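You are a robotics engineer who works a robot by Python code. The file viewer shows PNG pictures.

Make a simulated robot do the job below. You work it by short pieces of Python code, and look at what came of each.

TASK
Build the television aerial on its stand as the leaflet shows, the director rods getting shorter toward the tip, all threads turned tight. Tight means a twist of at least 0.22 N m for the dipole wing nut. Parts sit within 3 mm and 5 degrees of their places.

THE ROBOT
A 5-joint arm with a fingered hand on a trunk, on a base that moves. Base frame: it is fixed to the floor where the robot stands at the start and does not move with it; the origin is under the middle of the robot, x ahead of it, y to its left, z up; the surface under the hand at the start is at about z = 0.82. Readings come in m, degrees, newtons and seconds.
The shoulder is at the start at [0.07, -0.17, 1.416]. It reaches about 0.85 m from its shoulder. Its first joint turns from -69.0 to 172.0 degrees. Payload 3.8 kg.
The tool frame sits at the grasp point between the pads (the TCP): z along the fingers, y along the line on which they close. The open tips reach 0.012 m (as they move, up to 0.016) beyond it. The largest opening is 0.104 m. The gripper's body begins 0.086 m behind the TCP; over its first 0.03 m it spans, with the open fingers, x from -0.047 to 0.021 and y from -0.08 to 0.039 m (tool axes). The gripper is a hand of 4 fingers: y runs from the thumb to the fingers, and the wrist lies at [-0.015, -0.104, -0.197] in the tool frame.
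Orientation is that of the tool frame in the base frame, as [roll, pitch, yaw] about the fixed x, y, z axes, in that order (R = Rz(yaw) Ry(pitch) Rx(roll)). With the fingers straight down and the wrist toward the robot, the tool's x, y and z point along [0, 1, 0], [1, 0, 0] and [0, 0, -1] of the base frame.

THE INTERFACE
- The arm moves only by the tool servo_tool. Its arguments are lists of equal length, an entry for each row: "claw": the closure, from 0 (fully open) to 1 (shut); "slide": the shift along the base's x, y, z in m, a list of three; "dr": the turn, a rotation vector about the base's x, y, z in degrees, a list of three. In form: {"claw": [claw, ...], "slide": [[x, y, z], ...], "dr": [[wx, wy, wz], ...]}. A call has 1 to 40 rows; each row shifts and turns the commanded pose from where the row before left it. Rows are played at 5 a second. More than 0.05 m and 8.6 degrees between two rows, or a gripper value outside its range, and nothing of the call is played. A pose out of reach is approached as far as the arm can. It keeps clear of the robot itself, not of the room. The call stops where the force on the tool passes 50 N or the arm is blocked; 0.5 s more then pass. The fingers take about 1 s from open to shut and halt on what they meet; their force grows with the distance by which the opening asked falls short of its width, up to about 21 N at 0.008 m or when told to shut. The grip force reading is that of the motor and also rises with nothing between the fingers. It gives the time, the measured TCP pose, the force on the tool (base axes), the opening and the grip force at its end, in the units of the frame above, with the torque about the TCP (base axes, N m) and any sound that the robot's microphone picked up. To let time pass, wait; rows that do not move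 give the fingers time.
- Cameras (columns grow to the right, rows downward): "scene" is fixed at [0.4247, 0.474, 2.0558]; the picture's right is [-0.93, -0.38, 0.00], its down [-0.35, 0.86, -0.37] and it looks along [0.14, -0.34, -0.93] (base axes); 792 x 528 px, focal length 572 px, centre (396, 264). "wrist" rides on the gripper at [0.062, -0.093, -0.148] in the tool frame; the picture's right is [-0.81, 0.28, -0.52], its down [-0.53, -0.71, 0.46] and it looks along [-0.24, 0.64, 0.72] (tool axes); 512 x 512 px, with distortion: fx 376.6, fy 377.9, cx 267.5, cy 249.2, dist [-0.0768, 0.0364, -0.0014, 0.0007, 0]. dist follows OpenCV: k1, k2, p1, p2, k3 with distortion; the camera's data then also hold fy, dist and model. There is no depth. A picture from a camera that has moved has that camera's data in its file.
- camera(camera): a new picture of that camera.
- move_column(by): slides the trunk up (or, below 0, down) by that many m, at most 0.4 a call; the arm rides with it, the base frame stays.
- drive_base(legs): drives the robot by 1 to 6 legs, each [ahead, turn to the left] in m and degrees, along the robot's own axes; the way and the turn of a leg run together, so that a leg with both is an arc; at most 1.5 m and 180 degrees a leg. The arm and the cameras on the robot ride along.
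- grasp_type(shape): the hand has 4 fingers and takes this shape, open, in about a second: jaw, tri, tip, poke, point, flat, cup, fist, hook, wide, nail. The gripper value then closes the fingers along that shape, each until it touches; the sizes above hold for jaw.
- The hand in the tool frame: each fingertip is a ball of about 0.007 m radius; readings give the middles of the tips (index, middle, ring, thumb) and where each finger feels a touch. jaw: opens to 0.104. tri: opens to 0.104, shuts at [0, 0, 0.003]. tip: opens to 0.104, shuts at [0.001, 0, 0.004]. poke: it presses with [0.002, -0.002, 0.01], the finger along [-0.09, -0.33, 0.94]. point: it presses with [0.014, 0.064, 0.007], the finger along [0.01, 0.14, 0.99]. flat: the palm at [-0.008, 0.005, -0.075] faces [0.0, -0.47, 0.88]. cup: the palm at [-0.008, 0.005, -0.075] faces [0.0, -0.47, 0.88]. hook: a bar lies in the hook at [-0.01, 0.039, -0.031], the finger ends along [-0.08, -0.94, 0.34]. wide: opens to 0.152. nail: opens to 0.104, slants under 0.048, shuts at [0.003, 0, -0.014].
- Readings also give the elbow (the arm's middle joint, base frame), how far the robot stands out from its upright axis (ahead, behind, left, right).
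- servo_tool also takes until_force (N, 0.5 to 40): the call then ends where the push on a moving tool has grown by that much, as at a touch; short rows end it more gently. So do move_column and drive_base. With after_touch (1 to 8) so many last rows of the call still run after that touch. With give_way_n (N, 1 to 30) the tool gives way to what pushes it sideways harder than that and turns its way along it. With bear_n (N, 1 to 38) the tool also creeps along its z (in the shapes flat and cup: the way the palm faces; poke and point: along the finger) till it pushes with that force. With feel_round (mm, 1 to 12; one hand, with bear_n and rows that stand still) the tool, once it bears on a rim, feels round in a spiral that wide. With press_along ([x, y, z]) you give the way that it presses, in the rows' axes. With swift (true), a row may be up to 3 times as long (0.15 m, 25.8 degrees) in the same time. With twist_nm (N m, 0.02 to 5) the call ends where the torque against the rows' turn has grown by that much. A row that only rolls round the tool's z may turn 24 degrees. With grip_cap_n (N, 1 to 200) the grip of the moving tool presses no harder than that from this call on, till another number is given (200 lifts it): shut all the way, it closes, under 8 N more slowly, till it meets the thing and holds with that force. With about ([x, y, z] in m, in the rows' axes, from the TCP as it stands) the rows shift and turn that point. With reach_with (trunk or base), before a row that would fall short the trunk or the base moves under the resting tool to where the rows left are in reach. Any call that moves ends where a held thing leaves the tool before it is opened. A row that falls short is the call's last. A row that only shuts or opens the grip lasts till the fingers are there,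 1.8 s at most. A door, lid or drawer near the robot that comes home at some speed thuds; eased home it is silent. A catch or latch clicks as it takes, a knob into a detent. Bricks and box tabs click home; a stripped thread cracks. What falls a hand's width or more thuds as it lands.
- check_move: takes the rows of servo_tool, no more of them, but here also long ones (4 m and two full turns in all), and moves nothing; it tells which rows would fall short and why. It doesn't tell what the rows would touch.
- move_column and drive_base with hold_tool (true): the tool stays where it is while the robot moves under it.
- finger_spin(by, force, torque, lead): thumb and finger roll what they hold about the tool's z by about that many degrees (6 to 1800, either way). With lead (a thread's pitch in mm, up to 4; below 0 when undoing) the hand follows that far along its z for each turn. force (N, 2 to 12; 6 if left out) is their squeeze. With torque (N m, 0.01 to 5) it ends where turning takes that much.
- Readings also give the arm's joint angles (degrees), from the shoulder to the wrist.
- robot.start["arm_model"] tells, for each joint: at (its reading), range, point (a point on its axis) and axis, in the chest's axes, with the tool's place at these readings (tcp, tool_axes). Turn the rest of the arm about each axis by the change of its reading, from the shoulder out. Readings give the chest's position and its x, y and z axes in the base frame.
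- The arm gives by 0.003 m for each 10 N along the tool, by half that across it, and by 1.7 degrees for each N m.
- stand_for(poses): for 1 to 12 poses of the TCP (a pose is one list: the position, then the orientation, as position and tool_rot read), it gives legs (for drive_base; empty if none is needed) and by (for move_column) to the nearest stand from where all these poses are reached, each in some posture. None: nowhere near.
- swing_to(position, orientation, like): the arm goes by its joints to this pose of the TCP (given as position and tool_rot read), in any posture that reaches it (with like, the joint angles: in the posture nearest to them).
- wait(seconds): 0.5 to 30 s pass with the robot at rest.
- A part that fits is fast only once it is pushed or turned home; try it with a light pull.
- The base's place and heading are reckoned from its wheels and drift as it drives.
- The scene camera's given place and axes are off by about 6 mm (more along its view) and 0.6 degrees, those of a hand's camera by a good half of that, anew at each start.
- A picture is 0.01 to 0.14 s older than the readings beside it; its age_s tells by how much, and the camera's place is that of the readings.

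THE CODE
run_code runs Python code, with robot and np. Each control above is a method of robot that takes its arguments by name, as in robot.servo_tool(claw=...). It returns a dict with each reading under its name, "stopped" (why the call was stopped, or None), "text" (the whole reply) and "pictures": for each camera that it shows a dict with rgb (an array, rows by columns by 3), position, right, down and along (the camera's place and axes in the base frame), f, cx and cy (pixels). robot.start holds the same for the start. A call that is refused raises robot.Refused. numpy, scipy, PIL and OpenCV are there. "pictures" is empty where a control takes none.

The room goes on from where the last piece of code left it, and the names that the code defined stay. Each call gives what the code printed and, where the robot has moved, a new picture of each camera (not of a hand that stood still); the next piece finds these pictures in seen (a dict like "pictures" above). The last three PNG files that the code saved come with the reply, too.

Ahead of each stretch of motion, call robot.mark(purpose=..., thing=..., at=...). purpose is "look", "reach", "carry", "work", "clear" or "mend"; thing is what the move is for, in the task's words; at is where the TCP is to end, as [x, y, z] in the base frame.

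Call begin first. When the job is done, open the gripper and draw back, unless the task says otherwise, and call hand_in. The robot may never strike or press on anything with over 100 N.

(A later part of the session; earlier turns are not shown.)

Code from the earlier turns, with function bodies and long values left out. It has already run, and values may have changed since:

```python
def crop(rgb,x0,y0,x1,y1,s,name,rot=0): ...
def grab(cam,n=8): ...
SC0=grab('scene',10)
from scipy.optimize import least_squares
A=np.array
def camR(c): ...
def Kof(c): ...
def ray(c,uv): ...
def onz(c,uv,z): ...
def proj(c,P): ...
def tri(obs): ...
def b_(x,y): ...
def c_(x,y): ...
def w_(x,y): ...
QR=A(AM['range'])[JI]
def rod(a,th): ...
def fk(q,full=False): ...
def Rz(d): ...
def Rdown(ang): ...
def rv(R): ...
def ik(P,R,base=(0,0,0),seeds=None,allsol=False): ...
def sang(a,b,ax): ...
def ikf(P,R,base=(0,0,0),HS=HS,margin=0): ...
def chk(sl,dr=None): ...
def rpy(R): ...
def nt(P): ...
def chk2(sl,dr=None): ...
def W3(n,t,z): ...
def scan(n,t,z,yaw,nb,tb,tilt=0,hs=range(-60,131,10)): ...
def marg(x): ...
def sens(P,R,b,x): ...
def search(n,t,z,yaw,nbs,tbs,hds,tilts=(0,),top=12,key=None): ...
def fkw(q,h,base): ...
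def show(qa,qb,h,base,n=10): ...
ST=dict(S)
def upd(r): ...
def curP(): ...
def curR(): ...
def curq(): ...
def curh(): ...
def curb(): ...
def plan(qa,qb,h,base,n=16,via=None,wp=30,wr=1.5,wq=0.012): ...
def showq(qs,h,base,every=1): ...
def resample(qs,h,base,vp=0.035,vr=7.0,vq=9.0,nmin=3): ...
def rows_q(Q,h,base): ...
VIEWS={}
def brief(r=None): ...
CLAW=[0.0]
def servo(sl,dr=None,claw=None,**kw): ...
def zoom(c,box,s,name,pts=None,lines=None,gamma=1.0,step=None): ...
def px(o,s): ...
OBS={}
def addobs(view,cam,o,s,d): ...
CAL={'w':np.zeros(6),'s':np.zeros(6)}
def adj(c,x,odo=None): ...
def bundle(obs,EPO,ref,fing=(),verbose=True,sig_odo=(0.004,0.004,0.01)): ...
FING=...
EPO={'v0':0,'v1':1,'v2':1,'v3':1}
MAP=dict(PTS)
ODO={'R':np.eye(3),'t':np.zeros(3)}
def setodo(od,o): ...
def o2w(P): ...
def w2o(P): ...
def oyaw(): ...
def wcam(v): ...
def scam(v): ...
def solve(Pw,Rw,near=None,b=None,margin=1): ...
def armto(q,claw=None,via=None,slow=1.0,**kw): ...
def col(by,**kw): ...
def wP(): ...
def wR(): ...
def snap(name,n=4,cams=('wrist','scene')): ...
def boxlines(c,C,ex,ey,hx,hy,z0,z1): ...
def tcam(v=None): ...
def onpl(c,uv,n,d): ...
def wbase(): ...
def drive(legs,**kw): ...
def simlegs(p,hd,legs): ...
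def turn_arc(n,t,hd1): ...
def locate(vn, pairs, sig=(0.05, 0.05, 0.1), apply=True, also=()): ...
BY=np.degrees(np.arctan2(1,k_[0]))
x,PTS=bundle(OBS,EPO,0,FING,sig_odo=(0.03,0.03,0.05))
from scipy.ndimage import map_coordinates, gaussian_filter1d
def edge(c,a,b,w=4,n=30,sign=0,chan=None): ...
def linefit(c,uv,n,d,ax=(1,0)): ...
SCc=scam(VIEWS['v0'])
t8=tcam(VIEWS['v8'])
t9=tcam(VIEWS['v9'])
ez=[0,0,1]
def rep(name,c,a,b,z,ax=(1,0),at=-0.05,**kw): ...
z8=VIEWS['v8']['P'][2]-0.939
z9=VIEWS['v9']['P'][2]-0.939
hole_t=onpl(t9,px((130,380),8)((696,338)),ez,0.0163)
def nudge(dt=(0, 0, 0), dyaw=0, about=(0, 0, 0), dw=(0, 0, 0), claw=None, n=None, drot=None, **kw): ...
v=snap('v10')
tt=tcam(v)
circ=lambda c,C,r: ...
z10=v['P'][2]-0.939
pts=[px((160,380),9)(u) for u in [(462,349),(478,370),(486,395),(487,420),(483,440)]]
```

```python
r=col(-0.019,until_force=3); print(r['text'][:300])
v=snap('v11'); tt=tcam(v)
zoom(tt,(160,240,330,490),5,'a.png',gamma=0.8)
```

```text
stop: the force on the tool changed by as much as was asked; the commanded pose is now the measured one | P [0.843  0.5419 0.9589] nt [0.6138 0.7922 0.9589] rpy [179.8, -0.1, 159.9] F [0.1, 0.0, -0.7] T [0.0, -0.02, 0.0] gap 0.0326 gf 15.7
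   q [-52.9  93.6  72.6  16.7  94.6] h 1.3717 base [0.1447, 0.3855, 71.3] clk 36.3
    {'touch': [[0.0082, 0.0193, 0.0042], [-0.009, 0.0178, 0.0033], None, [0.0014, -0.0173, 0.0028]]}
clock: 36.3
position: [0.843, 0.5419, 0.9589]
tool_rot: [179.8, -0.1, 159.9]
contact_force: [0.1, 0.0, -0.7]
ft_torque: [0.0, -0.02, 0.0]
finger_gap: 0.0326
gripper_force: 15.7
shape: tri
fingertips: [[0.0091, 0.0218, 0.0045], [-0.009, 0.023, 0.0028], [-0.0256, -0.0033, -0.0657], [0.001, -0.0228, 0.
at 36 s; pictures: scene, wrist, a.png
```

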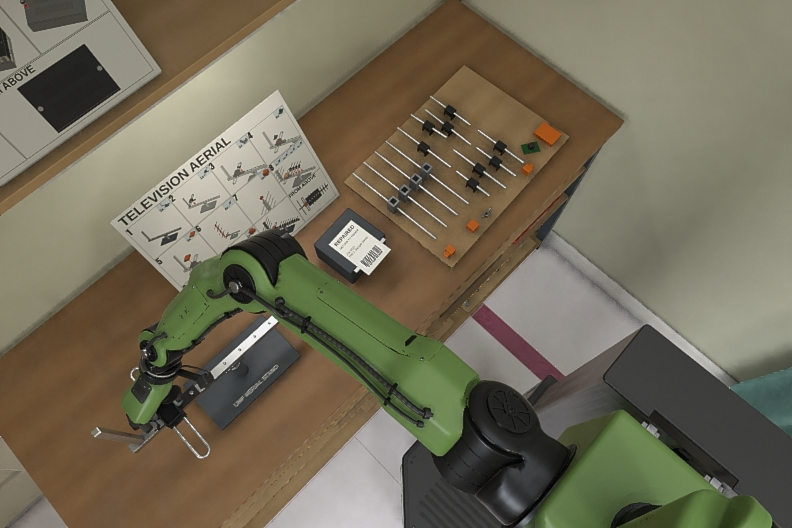

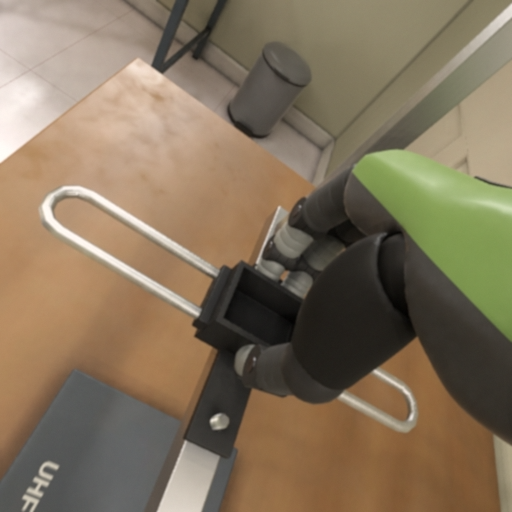

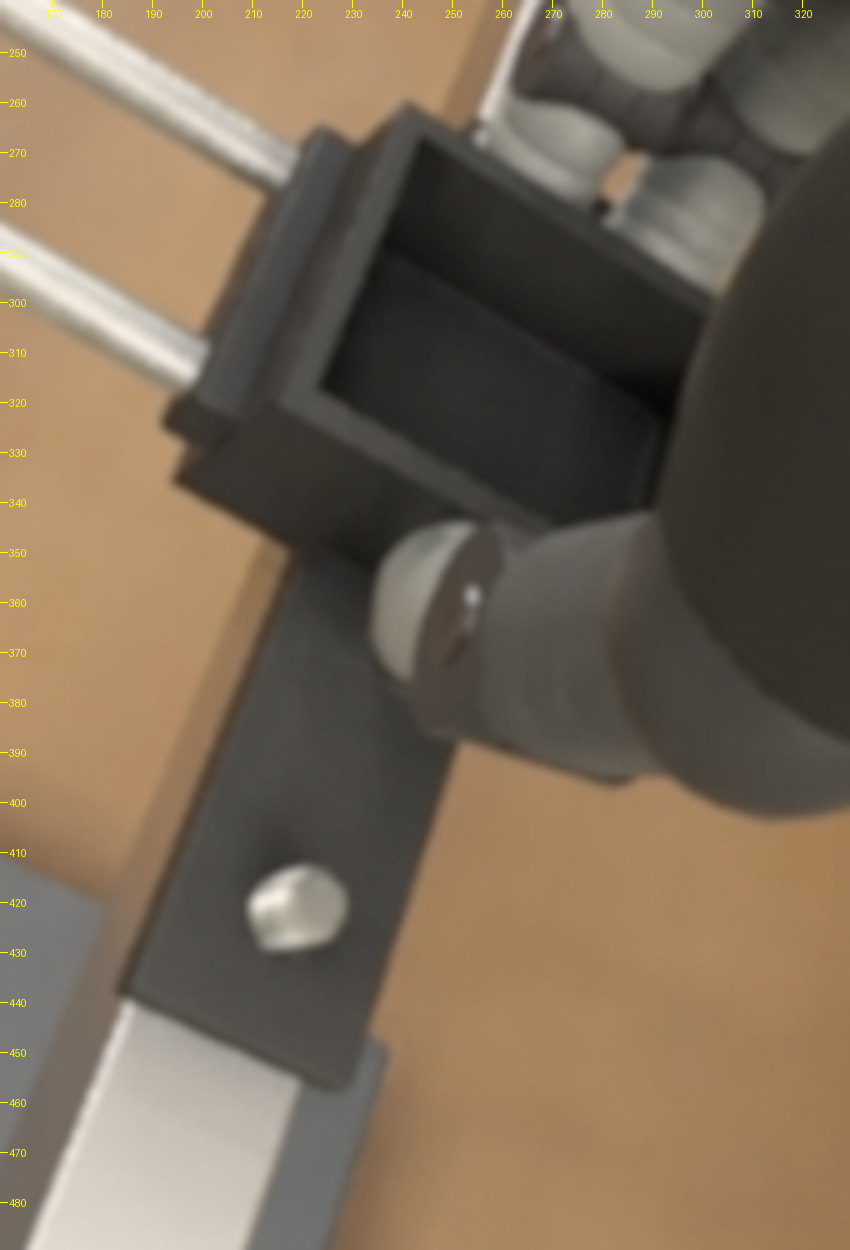

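```python
robot.mark(purpose='clear',thing='dipole',at=(curP()+[0,0,0.06]).tolist())
servo([[0,0,0]],claw=[0.56])
col(0.06)
v=snap('v12')
zoom(v['scene'],(110,350,240,480),8,'a.png',gamma=0.7); zoom(tcam(v),(100,200,340,512),4,'b.png',gamma=0.7); zoom(SC0,(435,150,545,270),9,'c.png')
a_,b_2=onz(SCc,b_(738,808),0.838),onz(SCc,b_(780,765),0.838); print('nut',nt((a_+b_2)/2),np.linalg.norm(a_-b_2),np.degrees(np.arctan2(*(a_-b_2)[1::-1])))
```

```text
stop: None | P [0.8429 0.542  0.959 ] nt [0.6136 0.7923 0.959 ] rpy [179.8, -0.1, 159.9] F [-0.2, -0.2, 0.6] T [0.0, -0.01, -0.02] gap 0.0459 gf 0.1
   q [-53.   93.6  72.6  16.7  94.6] h 1.3717 base [0.1447, 0.3855, 71.3] clk 37.6
    {'mean force': [-0.02, 0.14, 0.05], "joints allow a turn about the tool's z of": [0.0, 0.0]}
stop: None | P [0.8435 0.542  1.018 ] nt [0.6142 0.7925 1.018 ] rpy [179.8, -0.1, 159.9] F [-0.5, 0.1, 1.1] T [0.01, -0.01, -0.02] gap 0.0461 gf 0.1
   q [-53.   93.5  72.8  16.5  94.5] h 1.4305 base [0.1447, 0.3855, 71.3] clk 38.9
nut [ 0.4782 -0.0159  0.838 ] 0.030998936158133667 69.12714307794622
at 39 s; pictures: scene, wrist, a.png, b.png, c.png
```

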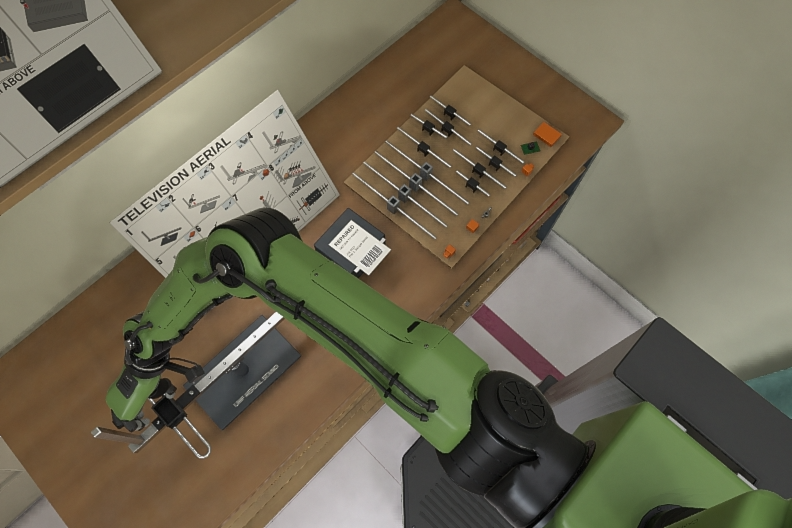

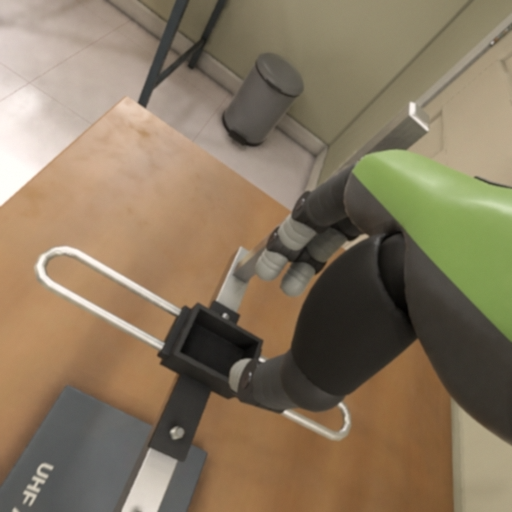

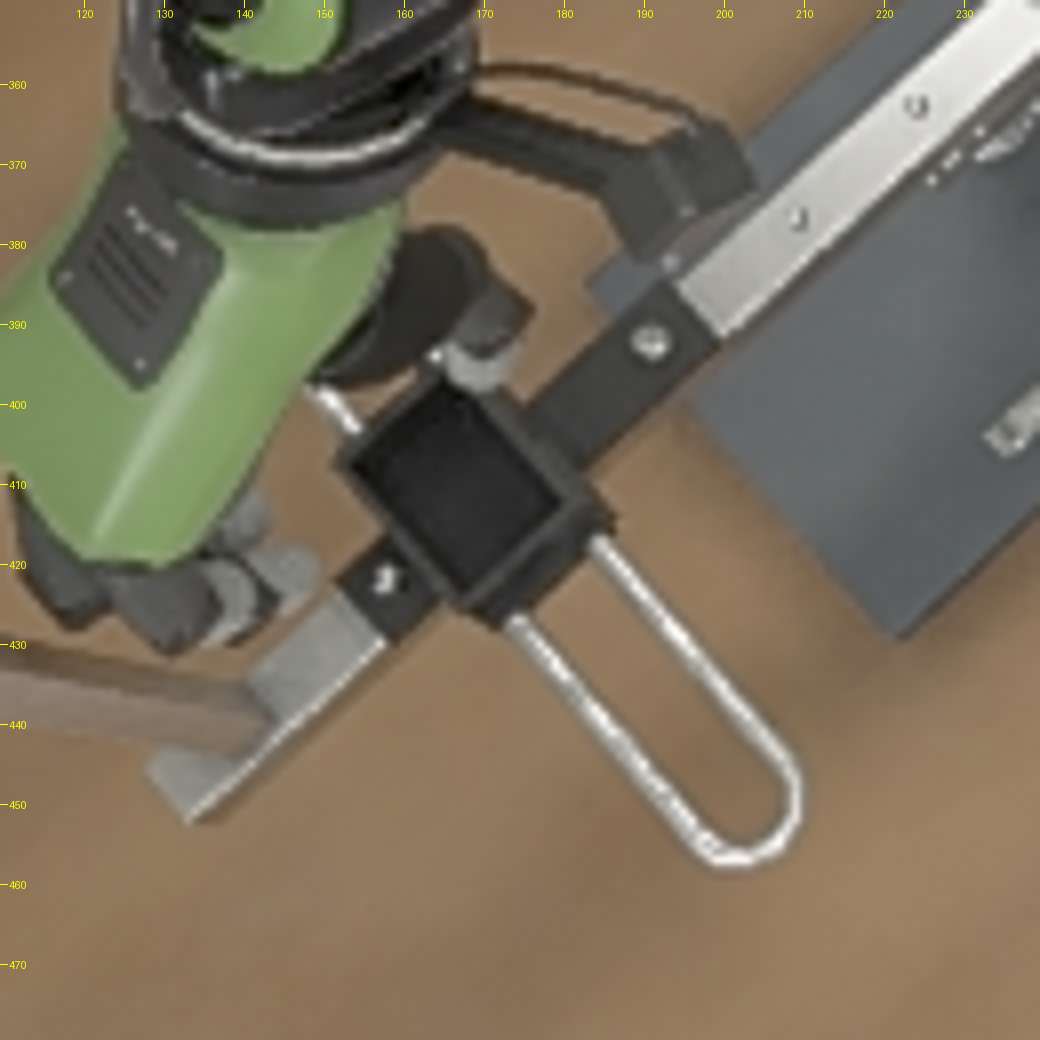

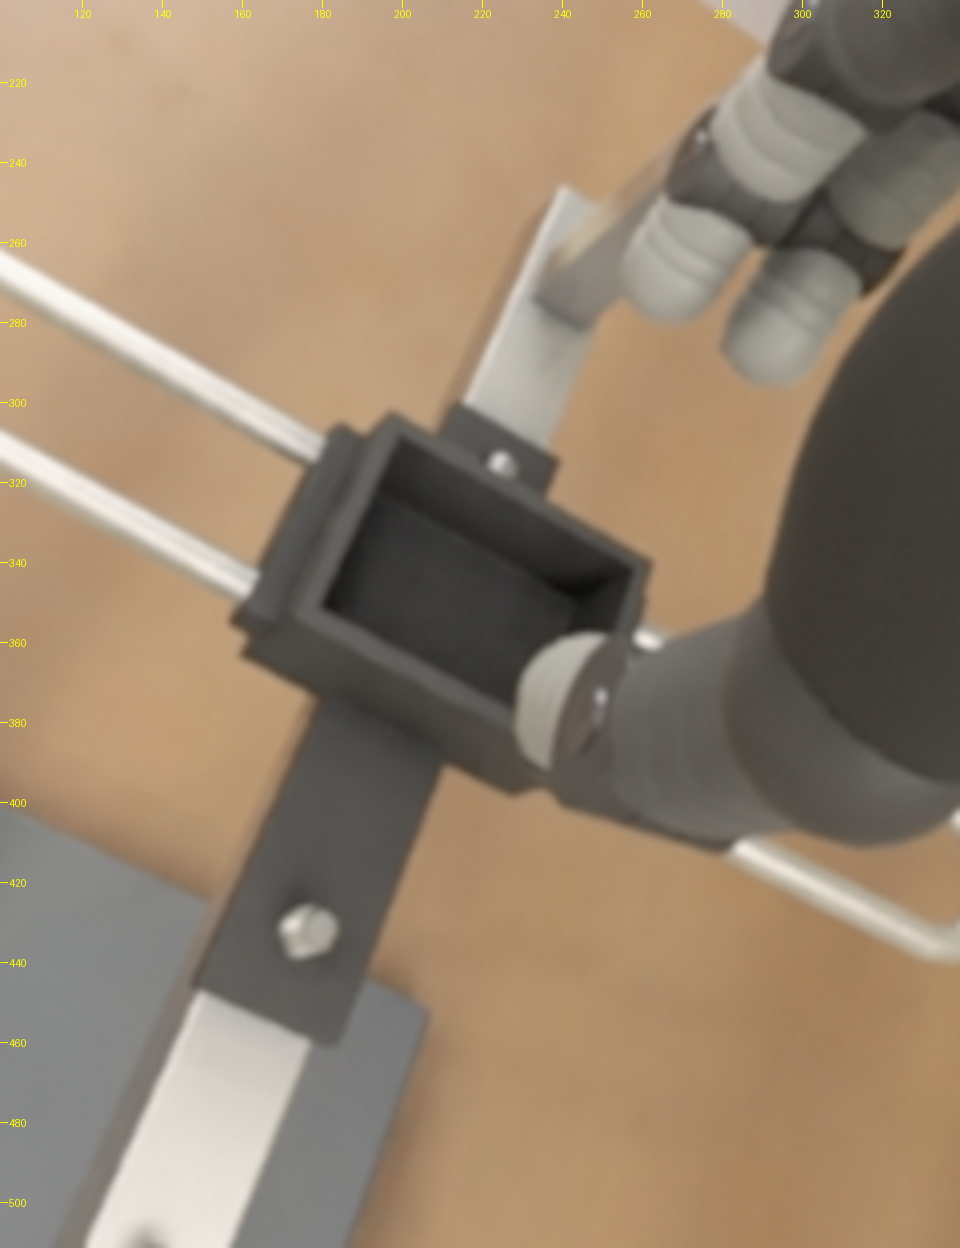

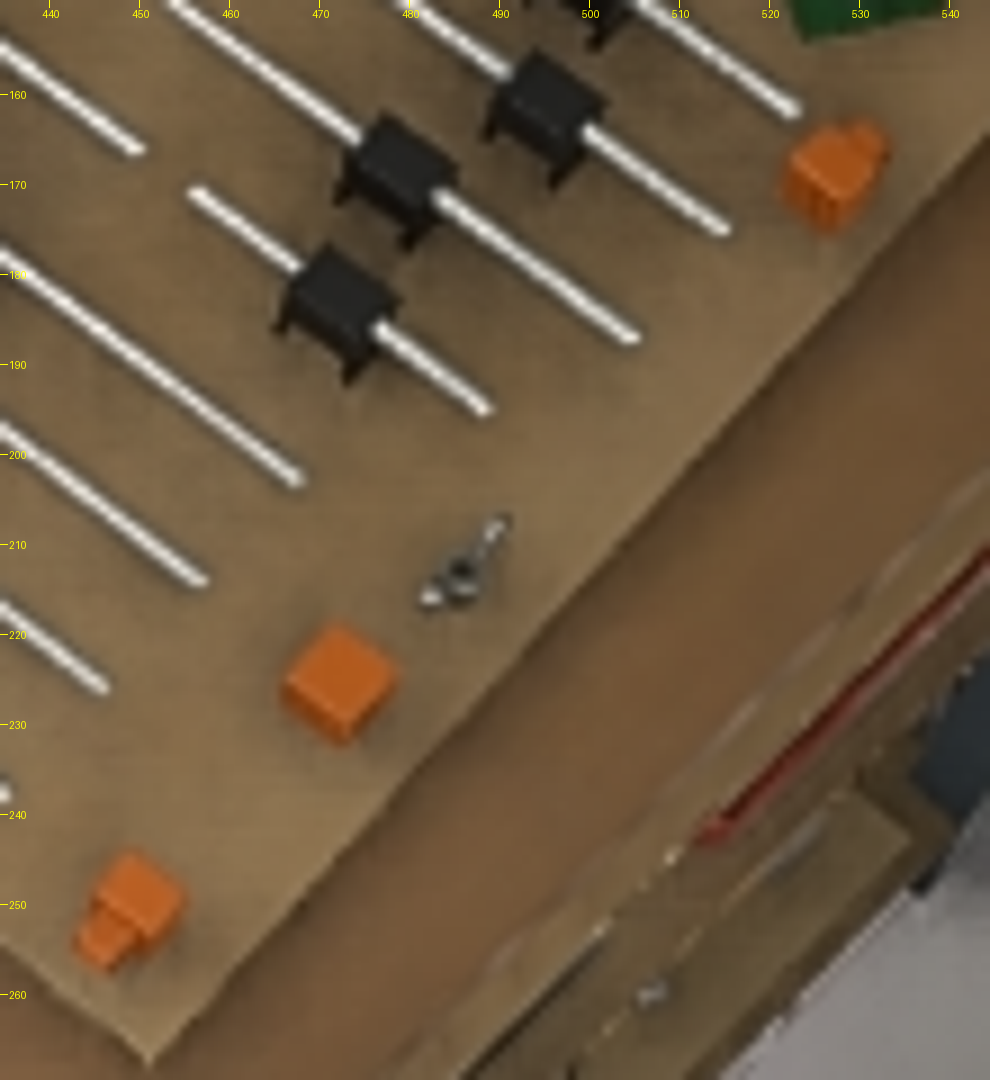

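```python
angs=np.arange(-50,71,10)
print('      ',angs)
for y in [-0.4,-0.45,-0.5,-0.55,-0.6,-0.65,-0.7]:
  for x_ in [0.2,0.25,0.3,0.35,0.4,0.45]:
    row=[]
    for a in angs:
        o=[z for z in ikf([x_,y,0.952],Rdown(a),HS=np.arange(1.1,1.6,0.004),margin=2) if z[0]<-20 and z[1]>55]
        row.append(min(z[5] for z in o) if o else np.nan)
    row=A(row); print(x_,y,'h0 %.2f'%row[5],' '.join('%4.0f'%((r_-row[5])*1000) if r_==r_ else '   -' for r_ in row))
```

```text
[-50 -40 -30 -20 -10   0  10  20  30  40  50  60  70]
0.2 -0.4 h0 nan    -    -    -    -    -    -  nan  nan  nan    -    -    -    -
0.25 -0.4 h0 1.48    -    -    -    -    -    0  -10  -18  -26  -34    -    -    -
0.3 -0.4 h0 1.43    -  -59  -37  -13   -3    0   -1   -4   -8  -14  -21  -27    -
0.35 -0.4 h0 1.39    -    -  -22  -19   -8    0    4    4    1   -5  -12  -19  -26
0.4 -0.4 h0 1.36    -    -    -    0   -3    0    2    1   -2   -9  -18  -27  -37
0.45 -0.4 h0 1.33    -    -    -   27    8    0   -4  -10  -17  -27  -41  -56  -72
0.2 -0.45 h0 1.52    -    -    -    -    -    0  -18  -32  -45    -    -    -    -
0.25 -0.45 h0 1.49    -    -    -    -   12    0  -10  -20  -30  -40    -    -    -
0.3 -0.45 h0 1.45    -  -42  -18   -4    1    0   -4  -10  -18  -27  -35  -44    -
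0.35 -0.45 h0 1.41    -    -  -19  -11   -4    0   -1   -5  -11  -20  -29  -39  -47
0.4 -0.45 h0 1.37    -    -    -   -1   -1    0   -1   -6  -13  -23  -34  -46  -58
0.45 -0.45 h0 1.33    -    -    -   19    7    0   -6  -14  -25  -39  -55  -73  -92
0.2 -0.5 h0 1.52    -    -    -    -    -    0  -16  -31  -45    -    -    -    -
0.25 -0.5 h0 1.48    -    -    -   21   11    0  -11  -23  -35  -47    -    -    -
0.3 -0.5 h0 1.45    -  -23   -6    2    4    0   -7  -16  -26  -38  -49  -60    -
0.35 -0.5 h0 1.41    -    -   -9   -3    1    0   -4  -12  -22  -34  -46  -59  -69
0.4 -0.5 h0 1.37    -    -   10    4    2    0   -5  -13  -25  -38  -54  -69  -84
0.45 -0.5 h0 1.33    -    -    -   19    8    0   -9  -21  -36  -55  -77 -101 -126
0.2 -0.55 h0 1.50    -    -    -   34   17    0  -16  -32  -48  -63    -    -    -
0.25 -0.55 h0 1.47  -10   17   23   19   11    0  -13  -26  -41  -56    -    -    -
0.3 -0.55 h0 1.44    -   -7    4    8    6    0  -10  -22  -36  -50  -65  -78    -
0.35 -0.55 h0 1.40    -    -    3    5    5    0   -8  -20  -34  -50  -67  -83  -97
0.4 -0.55 h0 1.37    -    -   16   10    6    0   -9  -23  -39  -58  -79 -101 -122
0.45 -0.55 h0 1.32    -    -    -   23   11    0  -14  -31  -53  -80 -113 -154 -223
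0.2 -0.6 h0 1.48   46   51   43   31   16    0  -18  -36  -54  -72    -    -    -
0.25 -0.6 h0 1.45    4   20   25   21   12    0  -15  -32  -50  -68  -85    -    -
0.3 -0.6 h0 1.42    -    9   15   15   10    0  -13  -29  -48  -67  -86 -105    -
0.35 -0.6 h0 1.39    -   18   16   14    9    0  -13  -30  -50  -72  -95 -119 -143
0.4 -0.6 h0 1.35    -    -   27   19   11    0  -15  -35  -59  -88 -122 -164    -
0.45 -0.6 h0 1.30    -    -    -   32   17    0  -21  -48  -83 -134    -    -    -
0.2 -0.65 h0 1.44   40   48   44   33   18    0  -21  -43  -66  -89    -    -    -
0.25 -0.65 h0 1.42   24   32   33   27   16    0  -19  -41  -65  -90 -115    -    -
0.3 -0.65 h0 1.39    -   28   28   24   14    0  -19  -41  -67  -95 -127 -162 -205
0.35 -0.65 h0 1.35    -   37   32   25   15    0  -20  -45  -75 -113 -164    -    -
0.4 -0.65 h0 1.31    -    -   45   32   18    0  -24  -56 -100 -185    -    -    -
0.45 -0.65 h0 1.25    -    -    -   48   26    0  -35  -91    -    -    -    -    -
0.2 -0.7 h0 1.39   58   61   55   42   23    0  -27  -59  -95 -138 -213    -    -
0.25 -0.7 h0 1.37   51   53   49   38   22    0  -27  -60 -100 -157    -    -    -
0.3 -0.7 h0 1.34    -   54   49   38   22    0  -29  -66 -119    -    -    -    -
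0.35 -0.7 h0 1.30    -   67   56   43   25    0  -34  -85    -    -    -    -    -
0.4 -0.7 h0 1.24    -    -   77   57   33    0  -52    -    -    -    -    -    -
0.45 -0.7 h0 1.15    -    -    -   97   60    0    -    -    -    -    -    -    -
at 39 s; pictures: none, as the robot has not moved
```

```python
def twistR(R):  # yaw of the tool as a twist about the vertical, and its lean
    z=R[:,2]; ax=np.cross(z,[0,0,-1.]); s=np.linalg.norm(ax); lean=np.arctan2(s,-z[2]); R2=(rod(ax/s,lean) if s>1e-9 else np.eye(3))@R
    return np.degrees(np.arctan2(R2[1,1],R2[0,1])),np.degrees(lean)
def pik(P,R,h,base,q,pt=(0,0,0),wz=3.0,wq=1e-4):
    pt=A(pt,float)
    def f(z):
        p,r,_=fkw(z,h,base); e=rv(r@R.T); return np.r_[(p+r@pt-P)*200,e[0],e[1],e[2]*wz,(z-q)*wq]
    return least_squares(f,np.clip(q,QR[:,0]+2.1,QR[:,1]-2.1),bounds=(QR[:,0]+2,QR[:,1]-2),max_nfev=30).x
AN=np.arange(-130,101,10)
print('            ',' '.join('%3d'%a for a in AN))
for x_,y in [(0.25,-0.55),(0.3,-0.53),(0.35,-0.5),(0.4,-0.46),(0.45,-0.41),(0.35,-0.55)]:
    z0=[z for z in ikf([x_,y,0.952],Rdown(0),HS=np.arange(1.1,1.6,0.004)) if z[0]<-20][0]
    for dh in [-0.03,-0.015,0,0.015]:
        out={}
        for seq in (AN[AN>=0],AN[AN<=0][::-1]):
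            q=z0[:5]
            for a in seq:
                q=pik(A([x_,y,0.952]),Rdown(a),z0[5]+dh,(0,0,0),q); p,R,_=fkw(q,z0[5]+dh,(0,0,0)); yw,ln=twistR(R); out[a]=ln if abs(yw-a)<4 and np.linalg.norm(p-[x_,y,0.952])<0.001 else 99
        print('%.2f %.2f %.2f'%(x_,y,z0[5]+dh),' '.join('%3.0f'%out[a] for a in AN))
```

```text
-130 -120 -110 -100 -90 -80 -70 -60 -50 -40 -30 -20 -10   0  10  20  30  40  50  60  70  80  90 100
0.25 -0.55 1.44  99  99  99  99  99  44  40  36  32  27  23  20  16  11   6   1   4   9  14  18  22  28  34  39
0.25 -0.55 1.46  99  99  99  99  99  35  30  25  21  17  13  11   9   5   1   4  10  15  21  26  30  35  39  44
0.25 -0.55 1.47  13  11  10   9   8   7   5   3   1   2   3   4   3   0   4   9  15  21  27  33  39  44  49  54
0.25 -0.55 1.49  11  10   9   8   7   6   5   3   1   0   1   1   1   4   9  14  20  26  32  39  45  50  56  60
0.30 -0.53 1.41  99  99  99  99  99  99  45  41  37  33  28  24  19  14   9   4   1   5  10  13  17  22  27  33
0.30 -0.53 1.43  99  99  99  99  99  99  38  33  29  24  20  16  12   8   3   2   7  12  17  21  24  28  33  38
0.30 -0.53 1.44   9   8   8   8   8   8   8   7   5   3   0   2   2   0   4   8  14  20  25  31  37  42  47  52
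0.30 -0.53 1.46   8   7   7   7   7   7   7   6   5   4   3   2   3   5   9  14  19  25  32  38  44  50  56  61
0.35 -0.50 1.38  99  99  99  99  99  99  99  47  43  39  34  29  24  19  13   8   3   1   5   8  10  14  19  25
0.35 -0.50 1.40  99  99  99  99  99  99  99  41  37  32  27  22  17  12   7   2   4   8  12  14  17  20  24  29
0.35 -0.50 1.41   9   4   4   5   6   7   8   9   9   8   5   2   0   0   3   7  13  18  23  29  34  30  33  36
0.35 -0.50 1.43   5   3   3   4   5   6   7   8   9   8   7   6   6   7  10  14  19  25  31  38  44  99  99  99
0.40 -0.46 1.34  27  20  13   6  32  34  25  19  14  10   9  11  16  20  25  30  35  40  44  49  53  56  60  62
0.40 -0.46 1.36  23  16   9   2  18  99  26  18  12   8   5   6   9  14  19  24  29  33  38  43  47  51  54  58
0.40 -0.46 1.37  20  13   6   0  11  43  99  19  12   6   2   0   0   0   3   7  10  12  14  15  17  18  21  24
0.40 -0.46 1.39  99  99  99  99  99  99  99  24  18  12   7   5   7  10  12  16  19  99  99  27  29  30  32  34
0.45 -0.41 1.30  37  31  25  18  35  99  99  27  21  16  12  11  11  14  18  22  27  33  38  43  48  52  57  61
0.45 -0.41 1.31  34  28  22  15  12  99  99  99  20  14  10   7   6   7   9  13  17   5   8  11  12  13  13  12
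0.45 -0.41 1.33  31  25  99  99  99  99  99  99  18  13   8   4   2   0   2   5   8  11  13  15  16  16  16  16
0.45 -0.41 1.34  99  99  99  99  99  99  99  99  17  11   6   2   2   5   8  11  13  16  17  18  19  20  20  21
0.35 -0.55 1.37  99  99  99  99  99  99  99  43  38  34  29  24  19  14   9   4   1   6   9  12  15  19  23  28
0.35 -0.55 1.39  99  99  99  99  99  99  99  38  33  28  23  18  13   8   3   2   7  12  15  17  20  24  28  32
0.35 -0.55 1.40  99  99  99  99  99  99  35  30  25  20  14   9   4   0   5   9  15  20  23  25  28  31  34  38
0.35 -0.55 1.42   6   7   7   8   9  10  11  12  11   9   6   5   5   7  11  16  21  27  33  39  45  50  56  99
at 39 s; pictures: none, as the robot has not moved
```

```python
# refine the map of the stand with the last view, then leave
NUT=W3(0.4782,-0.0159,0.836)
robot.mark(purpose='reach',thing='wing nut',at=NUT.tolist())
p_,hd=wbase(); print(nt(p_),hd)
bb=(p_[0],p_[1],-6); xn=[z for z in ikf(NUT,Rdown(-21),bb) if z[0]<-20][0]; print(xn)
drive([[0,-6-hd]])
armto(xn,claw=0.6)
v=snap('v13'); c=wcam(v)
zoom(c,(0,0,512,512),2.5,'a.png',pts=proj(c,A([NUT]+[MAP[k] for k in ['r1','r2','r3','r4','n4a','n3a','f1b','f1a','R1a']])),gamma=0.9)
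```

```text
[0.0247 0.4065 0.    ] 69.00257945549505
[-53.2655  85.6189  96.7246 -15.6958  97.6553   1.3006]
stop: None | P [ 0.4394 -0.264   1.0187] nt [ 0.5023 -0.1022  1.0187] rpy [179.9, -0.1, 81.5] F [0.7, 0.0, -1.2] T [-0.01, 0.01, 0.03] gap 0.0461 gf 0.0
   q [-52.9  93.5  72.7  16.7  94.5] h 1.4305 base [0.1426, 0.3855, -7.5] clk 42.6
   base nt [0.0245 0.4063] hd -9.3
stop: None | P [ 0.42   -0.1681  0.9655] nt [ 0.452  -0.0183  0.9655] rpy [180.0, -0.1, 67.8] F [1.2, 0.2, 0.1] T [-0.01, 0.01, -0.02] gap 0.0417 gf 0.0
   q [-53.   85.   96.8 -15.8  96.9] h 1.4306 base [0.1426, 0.3855, -7.4] clk 44.2
    {"joints allow a turn about the tool's z of": [0.0, -10.0]}
at 44 s; pictures: scene, wrist, a.png
```

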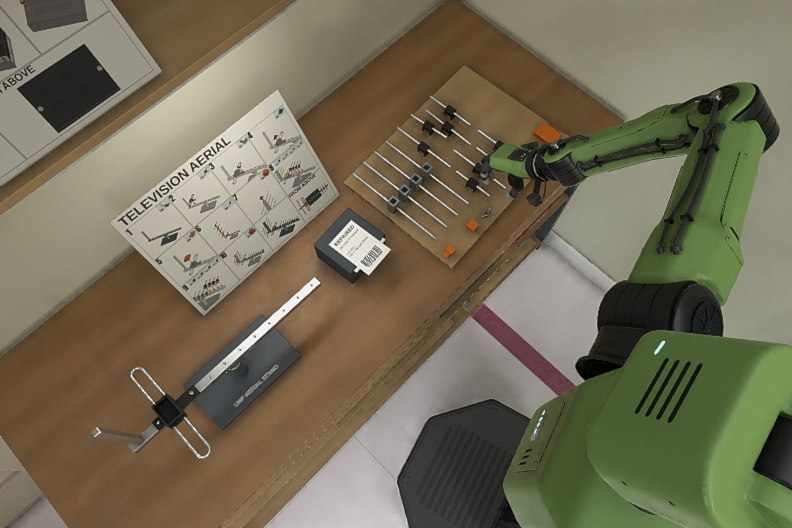

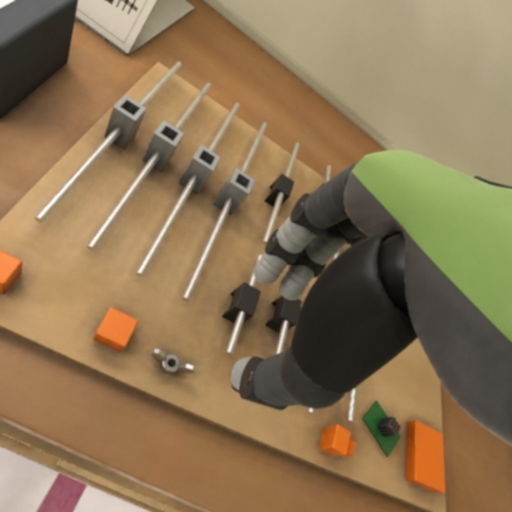

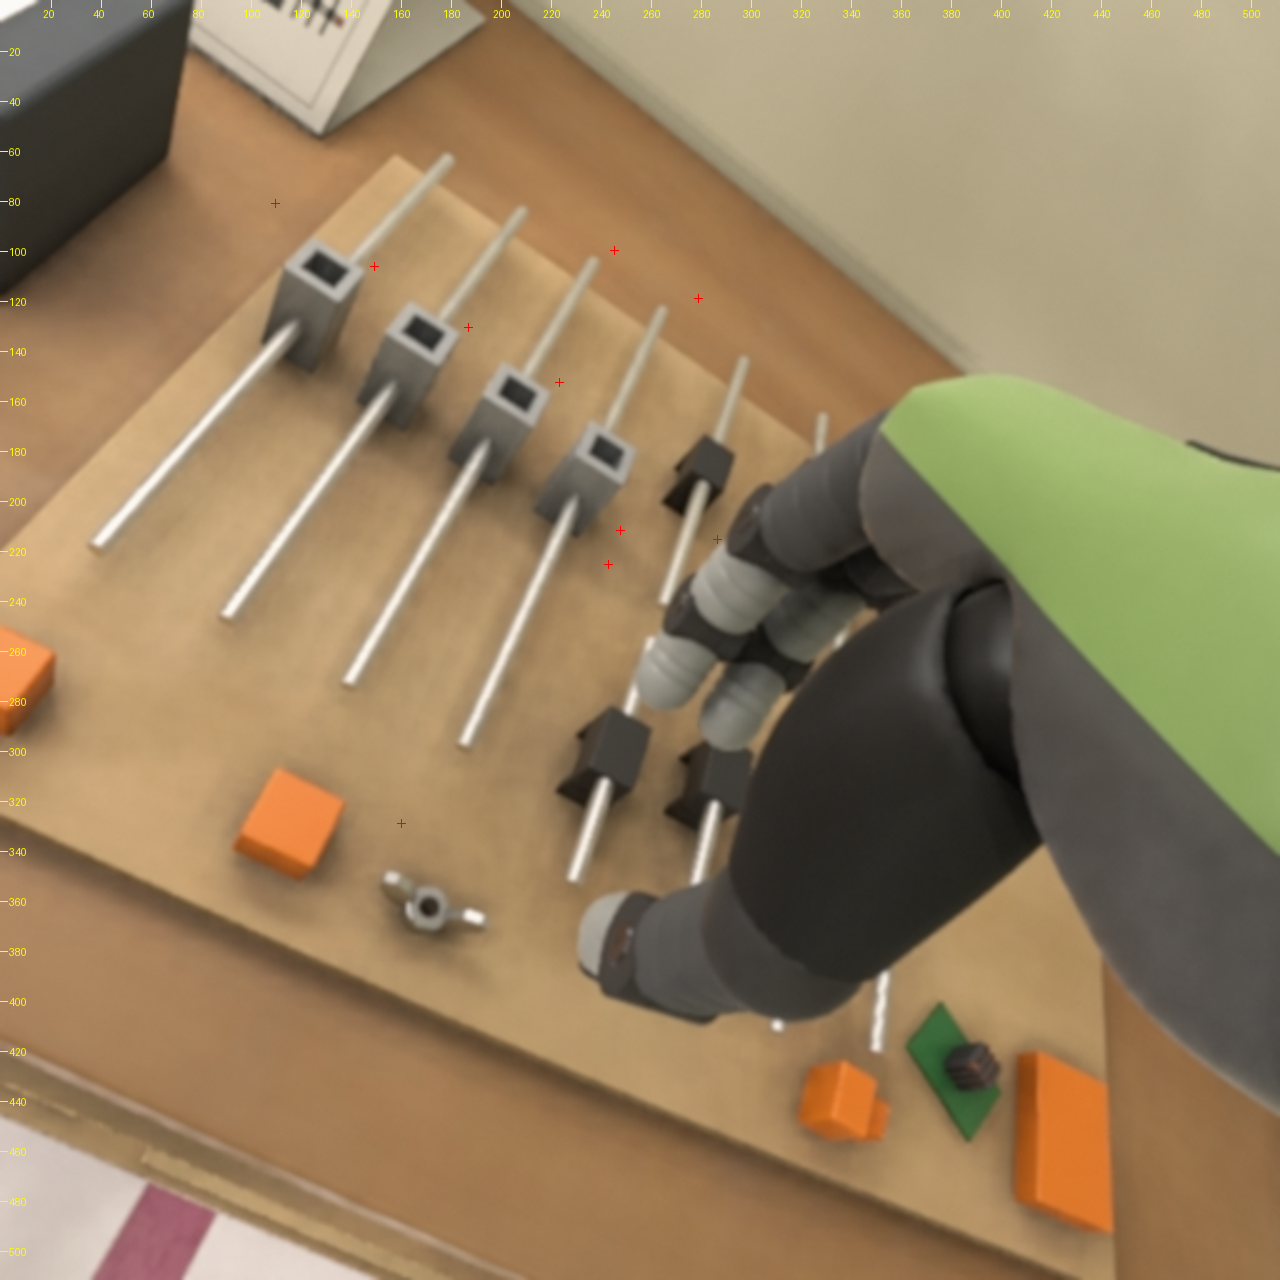

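```python
addobs('v13','wrist',(0,0),2.5,dict(trFL=(395,155),R4a=(449,156),R3a=(523,209),R2a=(595,259),R1a=(663,308),f1a=(745,357),f2a=(823,414),r4=(325,268),r3=(424,333),r2=(518,393),r1=(605,452),R4b=(95,547),R3b=(225,616),R2b=(348,684),R1b=(465,744),f1b=(665,603),n4b=(573,881),n1b=(876,1050),pa=(940,1002),pb=(907,1048),pc=(970,1141),pd=(1001,1092),lPP=(1038,1051),nutH=(429,907),nutW1=(391,877),nutW2=(474,917)))
addobs('v0','scene',(435,150),9,dict(nutH=(462,574),nutW1=(429,596),nutW2=(495,528)))
EPO['v13']=3
x,PTS=bundle(OBS,EPO,0,FING,sig_odo=(0.03,0.03,0.05))
for k in ['nutH','nutW1','nutW2','R4b','R1b','n4b','n1b','pa','pb','pc','pd','lPP','trFL','r1','r4']: print(k,nt(PTS[k]))
zoom(VIEWS['v13']['wrist'],(130,325,220,395),11,'a.png'); zoom(VIEWS['v13']['wrist'],(310,390,455,500),7,'b.png',gamma=0.7)
```

```text
wrist [-0.0012 -0.0002 -0.0016] [-0.3051  0.0761 -0.1655] sd [0.0009 0.0009 0.0012] [0.187  0.1808 0.1869] 
scene [ 0.0135 -0.0015  0.0047] [-0.4016 -0.0383 -0.0057] 
odo [ 0.001   0.0006 -0.0109  0.0118 -0.0116 -0.0363  0.0159 -0.0108  0.0062]
('v0', 'wrist') rms 0.27 []
('v1', 'wrist') rms 0.25 []
('v2', 'wrist') rms 0.28 []
('v3', 'wrist') rms 0.24 []
('v0', 'scene') rms 0.23 []
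('v7', 'wrist') rms 0.37 []
('v8', 'wrist') rms 0.72 [('plMP', [-1.9, -1.8])]
('v9', 'wrist') rms 0.32 []
('v13', 'wrist') rms 0.27 []
nutH [ 0.4771 -0.0124  0.839 ]
nutW1 [0.4771 0.003  0.8479]
nutW2 [ 0.4768 -0.0238  0.8487]
R4b [0.5218 0.1197 0.8514]
R1b [0.5223 0.0008 0.8538]
n4b [ 0.4981 -0.0472  0.8546]
n1b [ 0.4925 -0.1737  0.8524]
pa [ 0.5322 -0.2216  0.8316]
pb [ 0.5088 -0.2056  0.8324]
pc [ 0.4853 -0.2402  0.8332]
pd [ 0.5083 -0.256   0.8325]
lPP [ 0.5276 -0.2669  0.8416]
trFL [0.7911 0.1459 0.8282]
r1 [0.6523 0.0014 0.8695]
r4 [0.6518 0.1205 0.8695]
at 44 s; pictures: a.png, b.png
```

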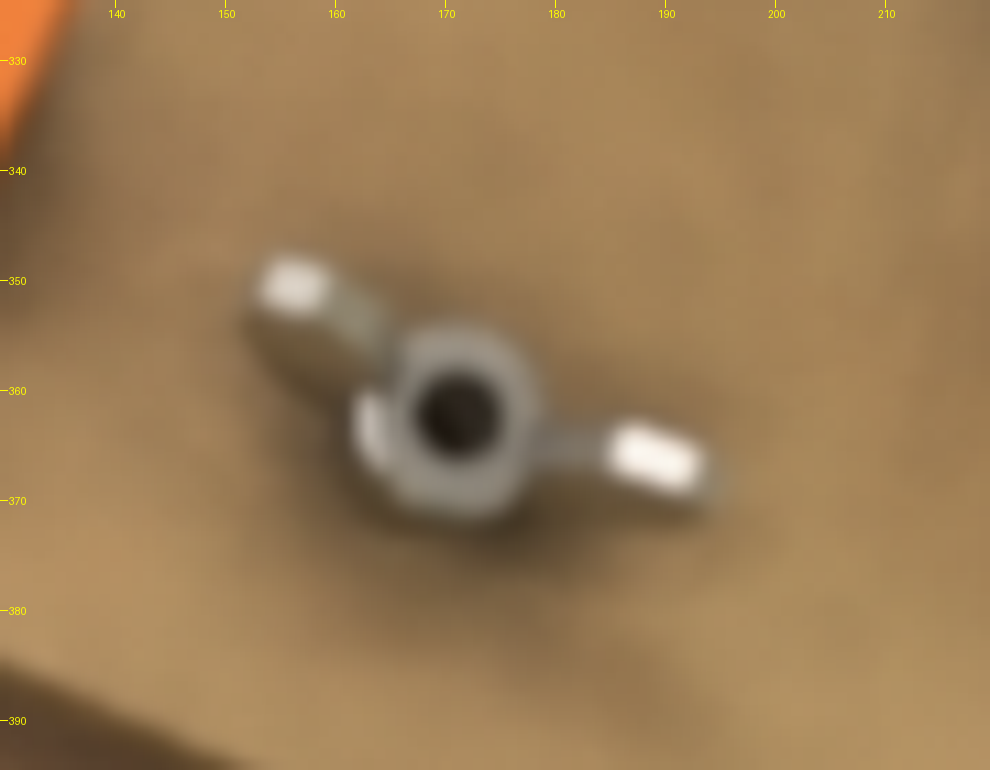

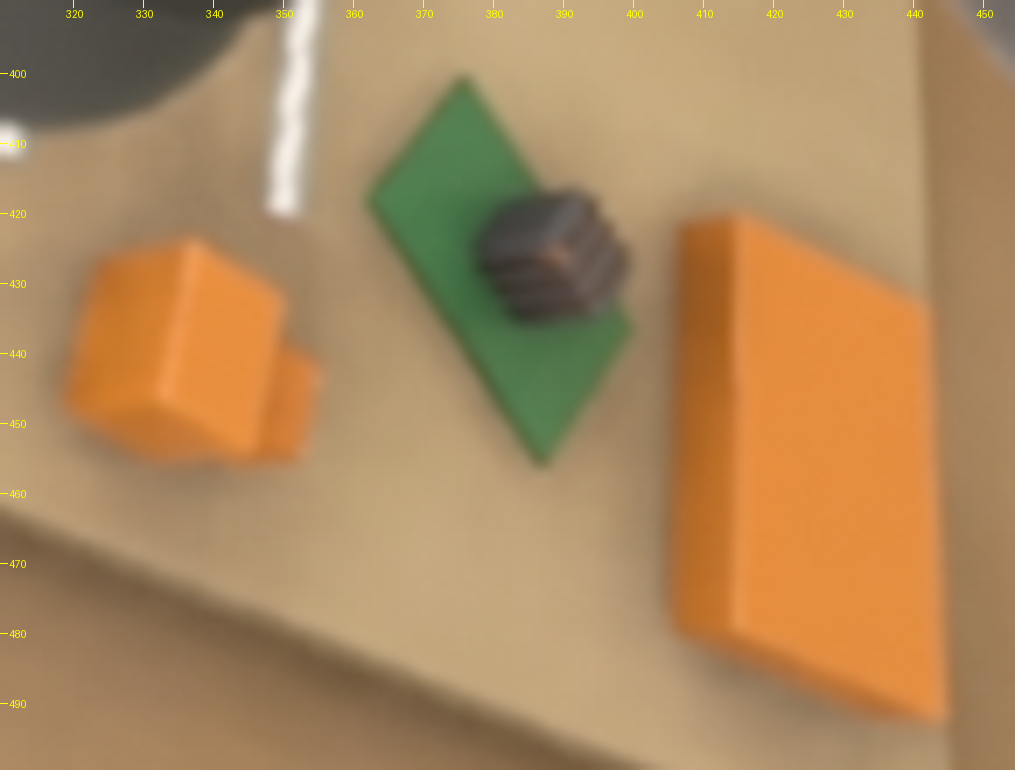

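```python
CAL['w']=x[:6].copy(); CAL['s']=x[6:12].copy(); MAP.update(PTS); SCc=scam(VIEWS['v0'])
setodo(x[15:18],VIEWS['v9']['st']['chest position'])
for k in ['v7','v8','v9','v10','v11','v12']: VIEWS[k]['odo']=dict(ODO)
setodo(x[18:21],ST['chest position']); VIEWS['v13']['odo']=dict(ODO)
def drive(legs,**kw):
    p,hd=wbase(); p1,hd1=simlegs(p,hd,legs)
    r=robot.drive_base(legs=[[float(a),float(t)] for a,t in legs],**kw); brief(r); pr,hr=wbase()
    if not r['stopped']:
        b=curb(); Q=Rz(hd1-b[2]); ODO['R']=Q; ODO['t']=p1-Q@A([b[0],b[1],0])
    print('   base by wheels',nt(pr)[:2],'hd %.1f'%hr,'| by command',nt(p1)[:2],'hd %.1f'%hd1); return r
def shape(s):
    r=robot.grasp_type(shape=s); CLAW[0]=0; brief(r); print(r['fingertips'])
print('base',nt(wbase()[0]),wbase()[1])
shape('tip')
NUT=MAP['nutH'].copy(); xn=solve(A([NUT[0],NUT[1],0.842]),Rdown(-19.7)); print(xn)
armto(xn,claw=0.72); print(ST['fingertips'])
col(0.875-curP()[2])
v=snap('v14'); tt=tcam(v)
zoom(tt,(150,220,350,420),5,'a.png',gamma=0.8,pts=[proj(tt,A(f))[0] for f in ST['fingertips']]+[proj(tt,wR().T@(NUT-wP()))[0]])
```

```text
base [0.0276 0.4082 0.    ] -6.935153958379493
stop: None | P [ 0.4197 -0.1686  0.9655] nt [ 0.4519 -0.0188  0.9655] rpy [180.0, -0.1, 67.8] F [-0.4, -0.4, 0.7] T [-0.01, -0.02, 0.01] gap 0.0921 gf 0.0
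   q [-53.1  85.1  96.7 -15.6  97. ] h 1.4309 base [0.1426, 0.3855, -7.4] clk 45.1
[[0.0011, 0.0577, 0.0016], [-0.0085, -0.0028, -0.0446], [-0.0258, -0.0073, -0.0556], [0.0003, -0.059, 0.0022]]
[-53.2428  86.6424  97.5636 -15.1985  96.8752   1.3027]
stop: None | P [ 0.428  -0.1624  0.9712] nt [ 0.4577 -0.0102  0.9712] rpy [179.9, 0.1, 69.7] F [0.3, -0.8, -0.9] T [0.0, -0.02, 0.0] gap 0.0406 gf 2.2
   q [-53.2  86.6  97.5 -15.3  97. ] h 1.4313 base [0.1426, 0.3855, -7.4] clk 47.0
    {"joints allow a turn about the tool's z of": [0.0, -10.0]}
[[-0.0005, 0.0241, 0.0037], [-0.0095, -0.004, -0.047], [-0.0258, -0.0073, -0.0556], [-0.0001, -0.0277, 0.0029]]
stop: None | P [ 0.4284 -0.1631  0.876 ] nt [ 0.4583 -0.0107  0.876 ] rpy [180.0, 0.1, 69.7] F [-0.6, 1.0, -0.9] T [-0.02, 0.02, 0.03] gap 0.0301 gf 0.0
   q [-53.3  87.1  97.5 -15.3  97.5] h 1.3354 base [0.1426, 0.3855, -7.4] clk 48.9
at 49 s; pictures: scene, wrist, a.png
```

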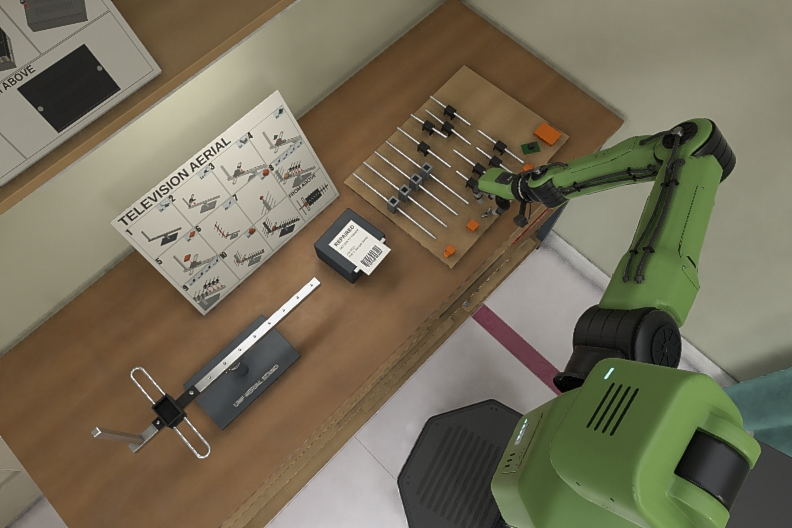

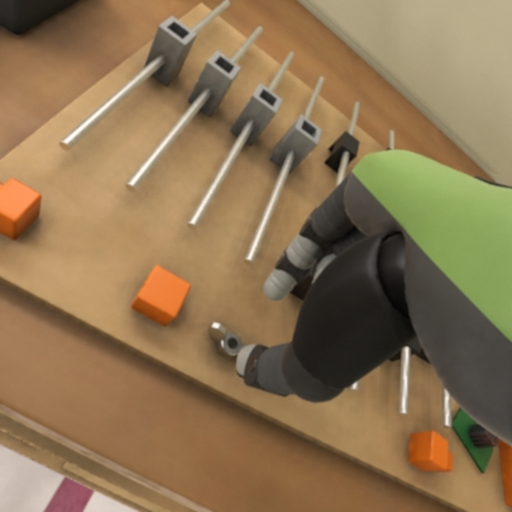

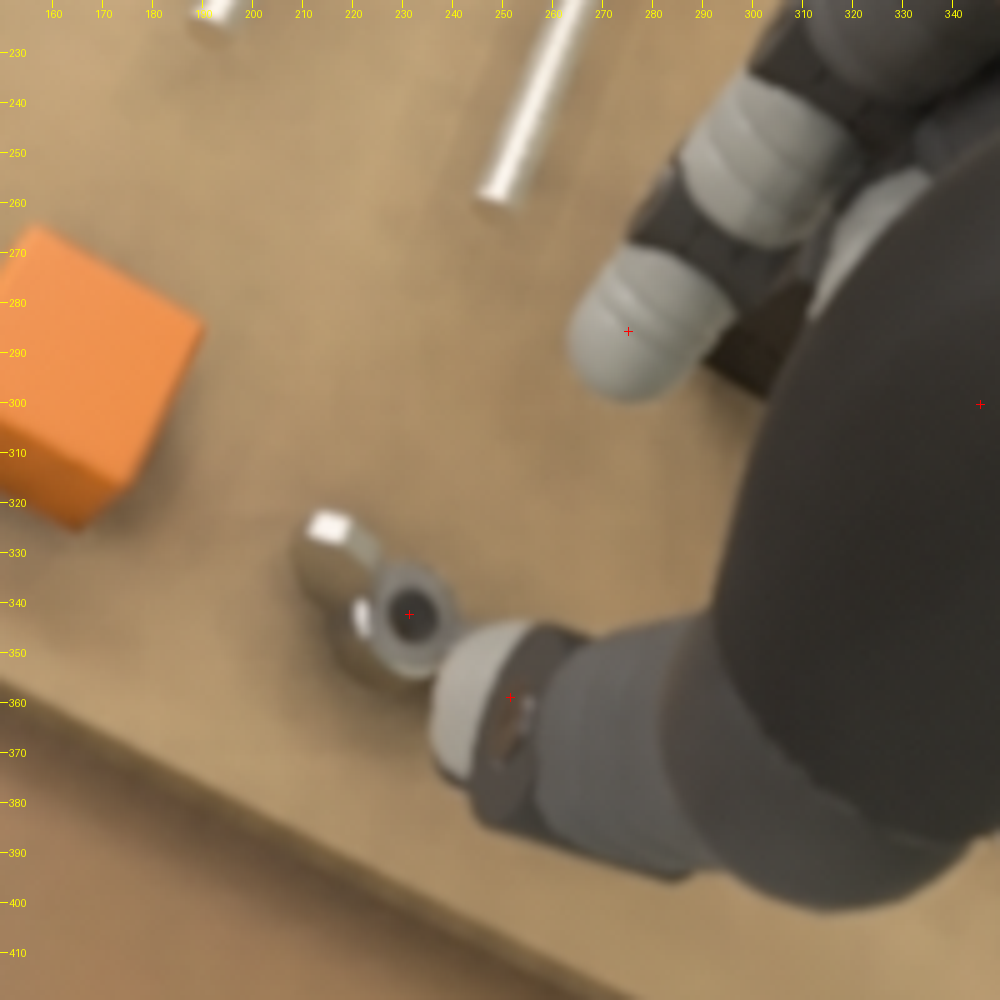

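```python
addobs('v14','wrist',(150,220),5,dict(nutH=(413,615),R1b=(494,197)))
for z in [0.836,0.838,0.840]: print(z,onpl(tt,OBS[('v14','wrist','nutH')],ez,v['P'][2]-z))
print(tri([(wcam(VIEWS[k]),OBS[(k,'wrist','nutH')]) for k in ['v13','v14']]+[(SCc,OBS[('v0','scene','nutH')])]))
print('tips',ST['fingertips'],'n4 rod end',wR().T@(MAP['n4b']-wP()))
```

```text
0.836 [-0.001  -0.0009  0.04  ]
0.838 [-0.0003 -0.0018  0.038 ]
0.84 [ 0.0003 -0.0028  0.036 ]
(array([ 0.4455, -0.1713,  0.8391]), [array([-0.1,  0.6]), array([-1. , -0.5]), array([ 0. , -0.3])])
tips [[0.0001, 0.0222, 0.0039], [-0.0095, -0.004, -0.047], [-0.0258, -0.0073, -0.0556], [-0.0001, -0.0215, 0.003]] n4 rod end [-0.0341  0.0189  0.0214]
at 49 s; pictures: none, as the robot has not moved
```

```python
r=col(0.838-curP()[2],until_force=2.5); print(r.get('touch'))
r=servo([[0,0,0]]*2,claw=[0.85,1.0],grip_cap_n=8); print(r['fingertips'])
v=snap('v15'); tt=tcam(v)
zoom(tt,(200,250,330,380),7,'a.png',gamma=0.8,pts=[proj(tt,A(f))[0] for f in ST['fingertips']])
```

```text
stop: the force on the tool changed by as much as was asked; the commanded pose is now the measured one | P [ 0.4295 -0.1621  0.8405] nt [ 0.459  -0.0094  0.8405] rpy [179.8, 0.0, 69.7] F [0.0, -0.3, 1.6] T [-0.03, -0.01, -0.04] gap 0.0306 gf 0.1
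   q [-53.1  86.8  97.5 -15.3  97.2] h 1.3004 base [0.1426, 0.3855, -7.4] clk 51.8
    {'touch': [[0.0029, 0.023, 0.0119], None, None, None]}
[[0.0029, 0.023, 0.0119], None, None, None]
stop: None | P [ 0.4282 -0.162   0.8404] nt [ 0.4577 -0.0098  0.8404] rpy [179.9, 0.0, 69.7] F [0.1, 0.8, -0.6] T [-0.03, -0.01, -0.02] gap 0.0155 gf 3.1
   q [-53.2  86.8  97.5 -15.3  97.3] h 1.3004 base [0.1426, 0.3855, -7.4] clk 53.2
    {'mean force': [0.31, -0.08, 0.86], 'touch': [[0.0016, 0.006, 0.0038], None, None, [0.0017, -0.0078, 0.0033]], "joints allow a turn about the tool's z of": [0.0, -10.0]}
[[0.0001, 0.0113, 0.003], [-0.0097, -0.0043, -0.054], [-0.0246, -0.0065, -0.0625], [-0.0007, -0.0128, 0.0019]]
at 53 s; pictures: scene, wrist, a.png
```

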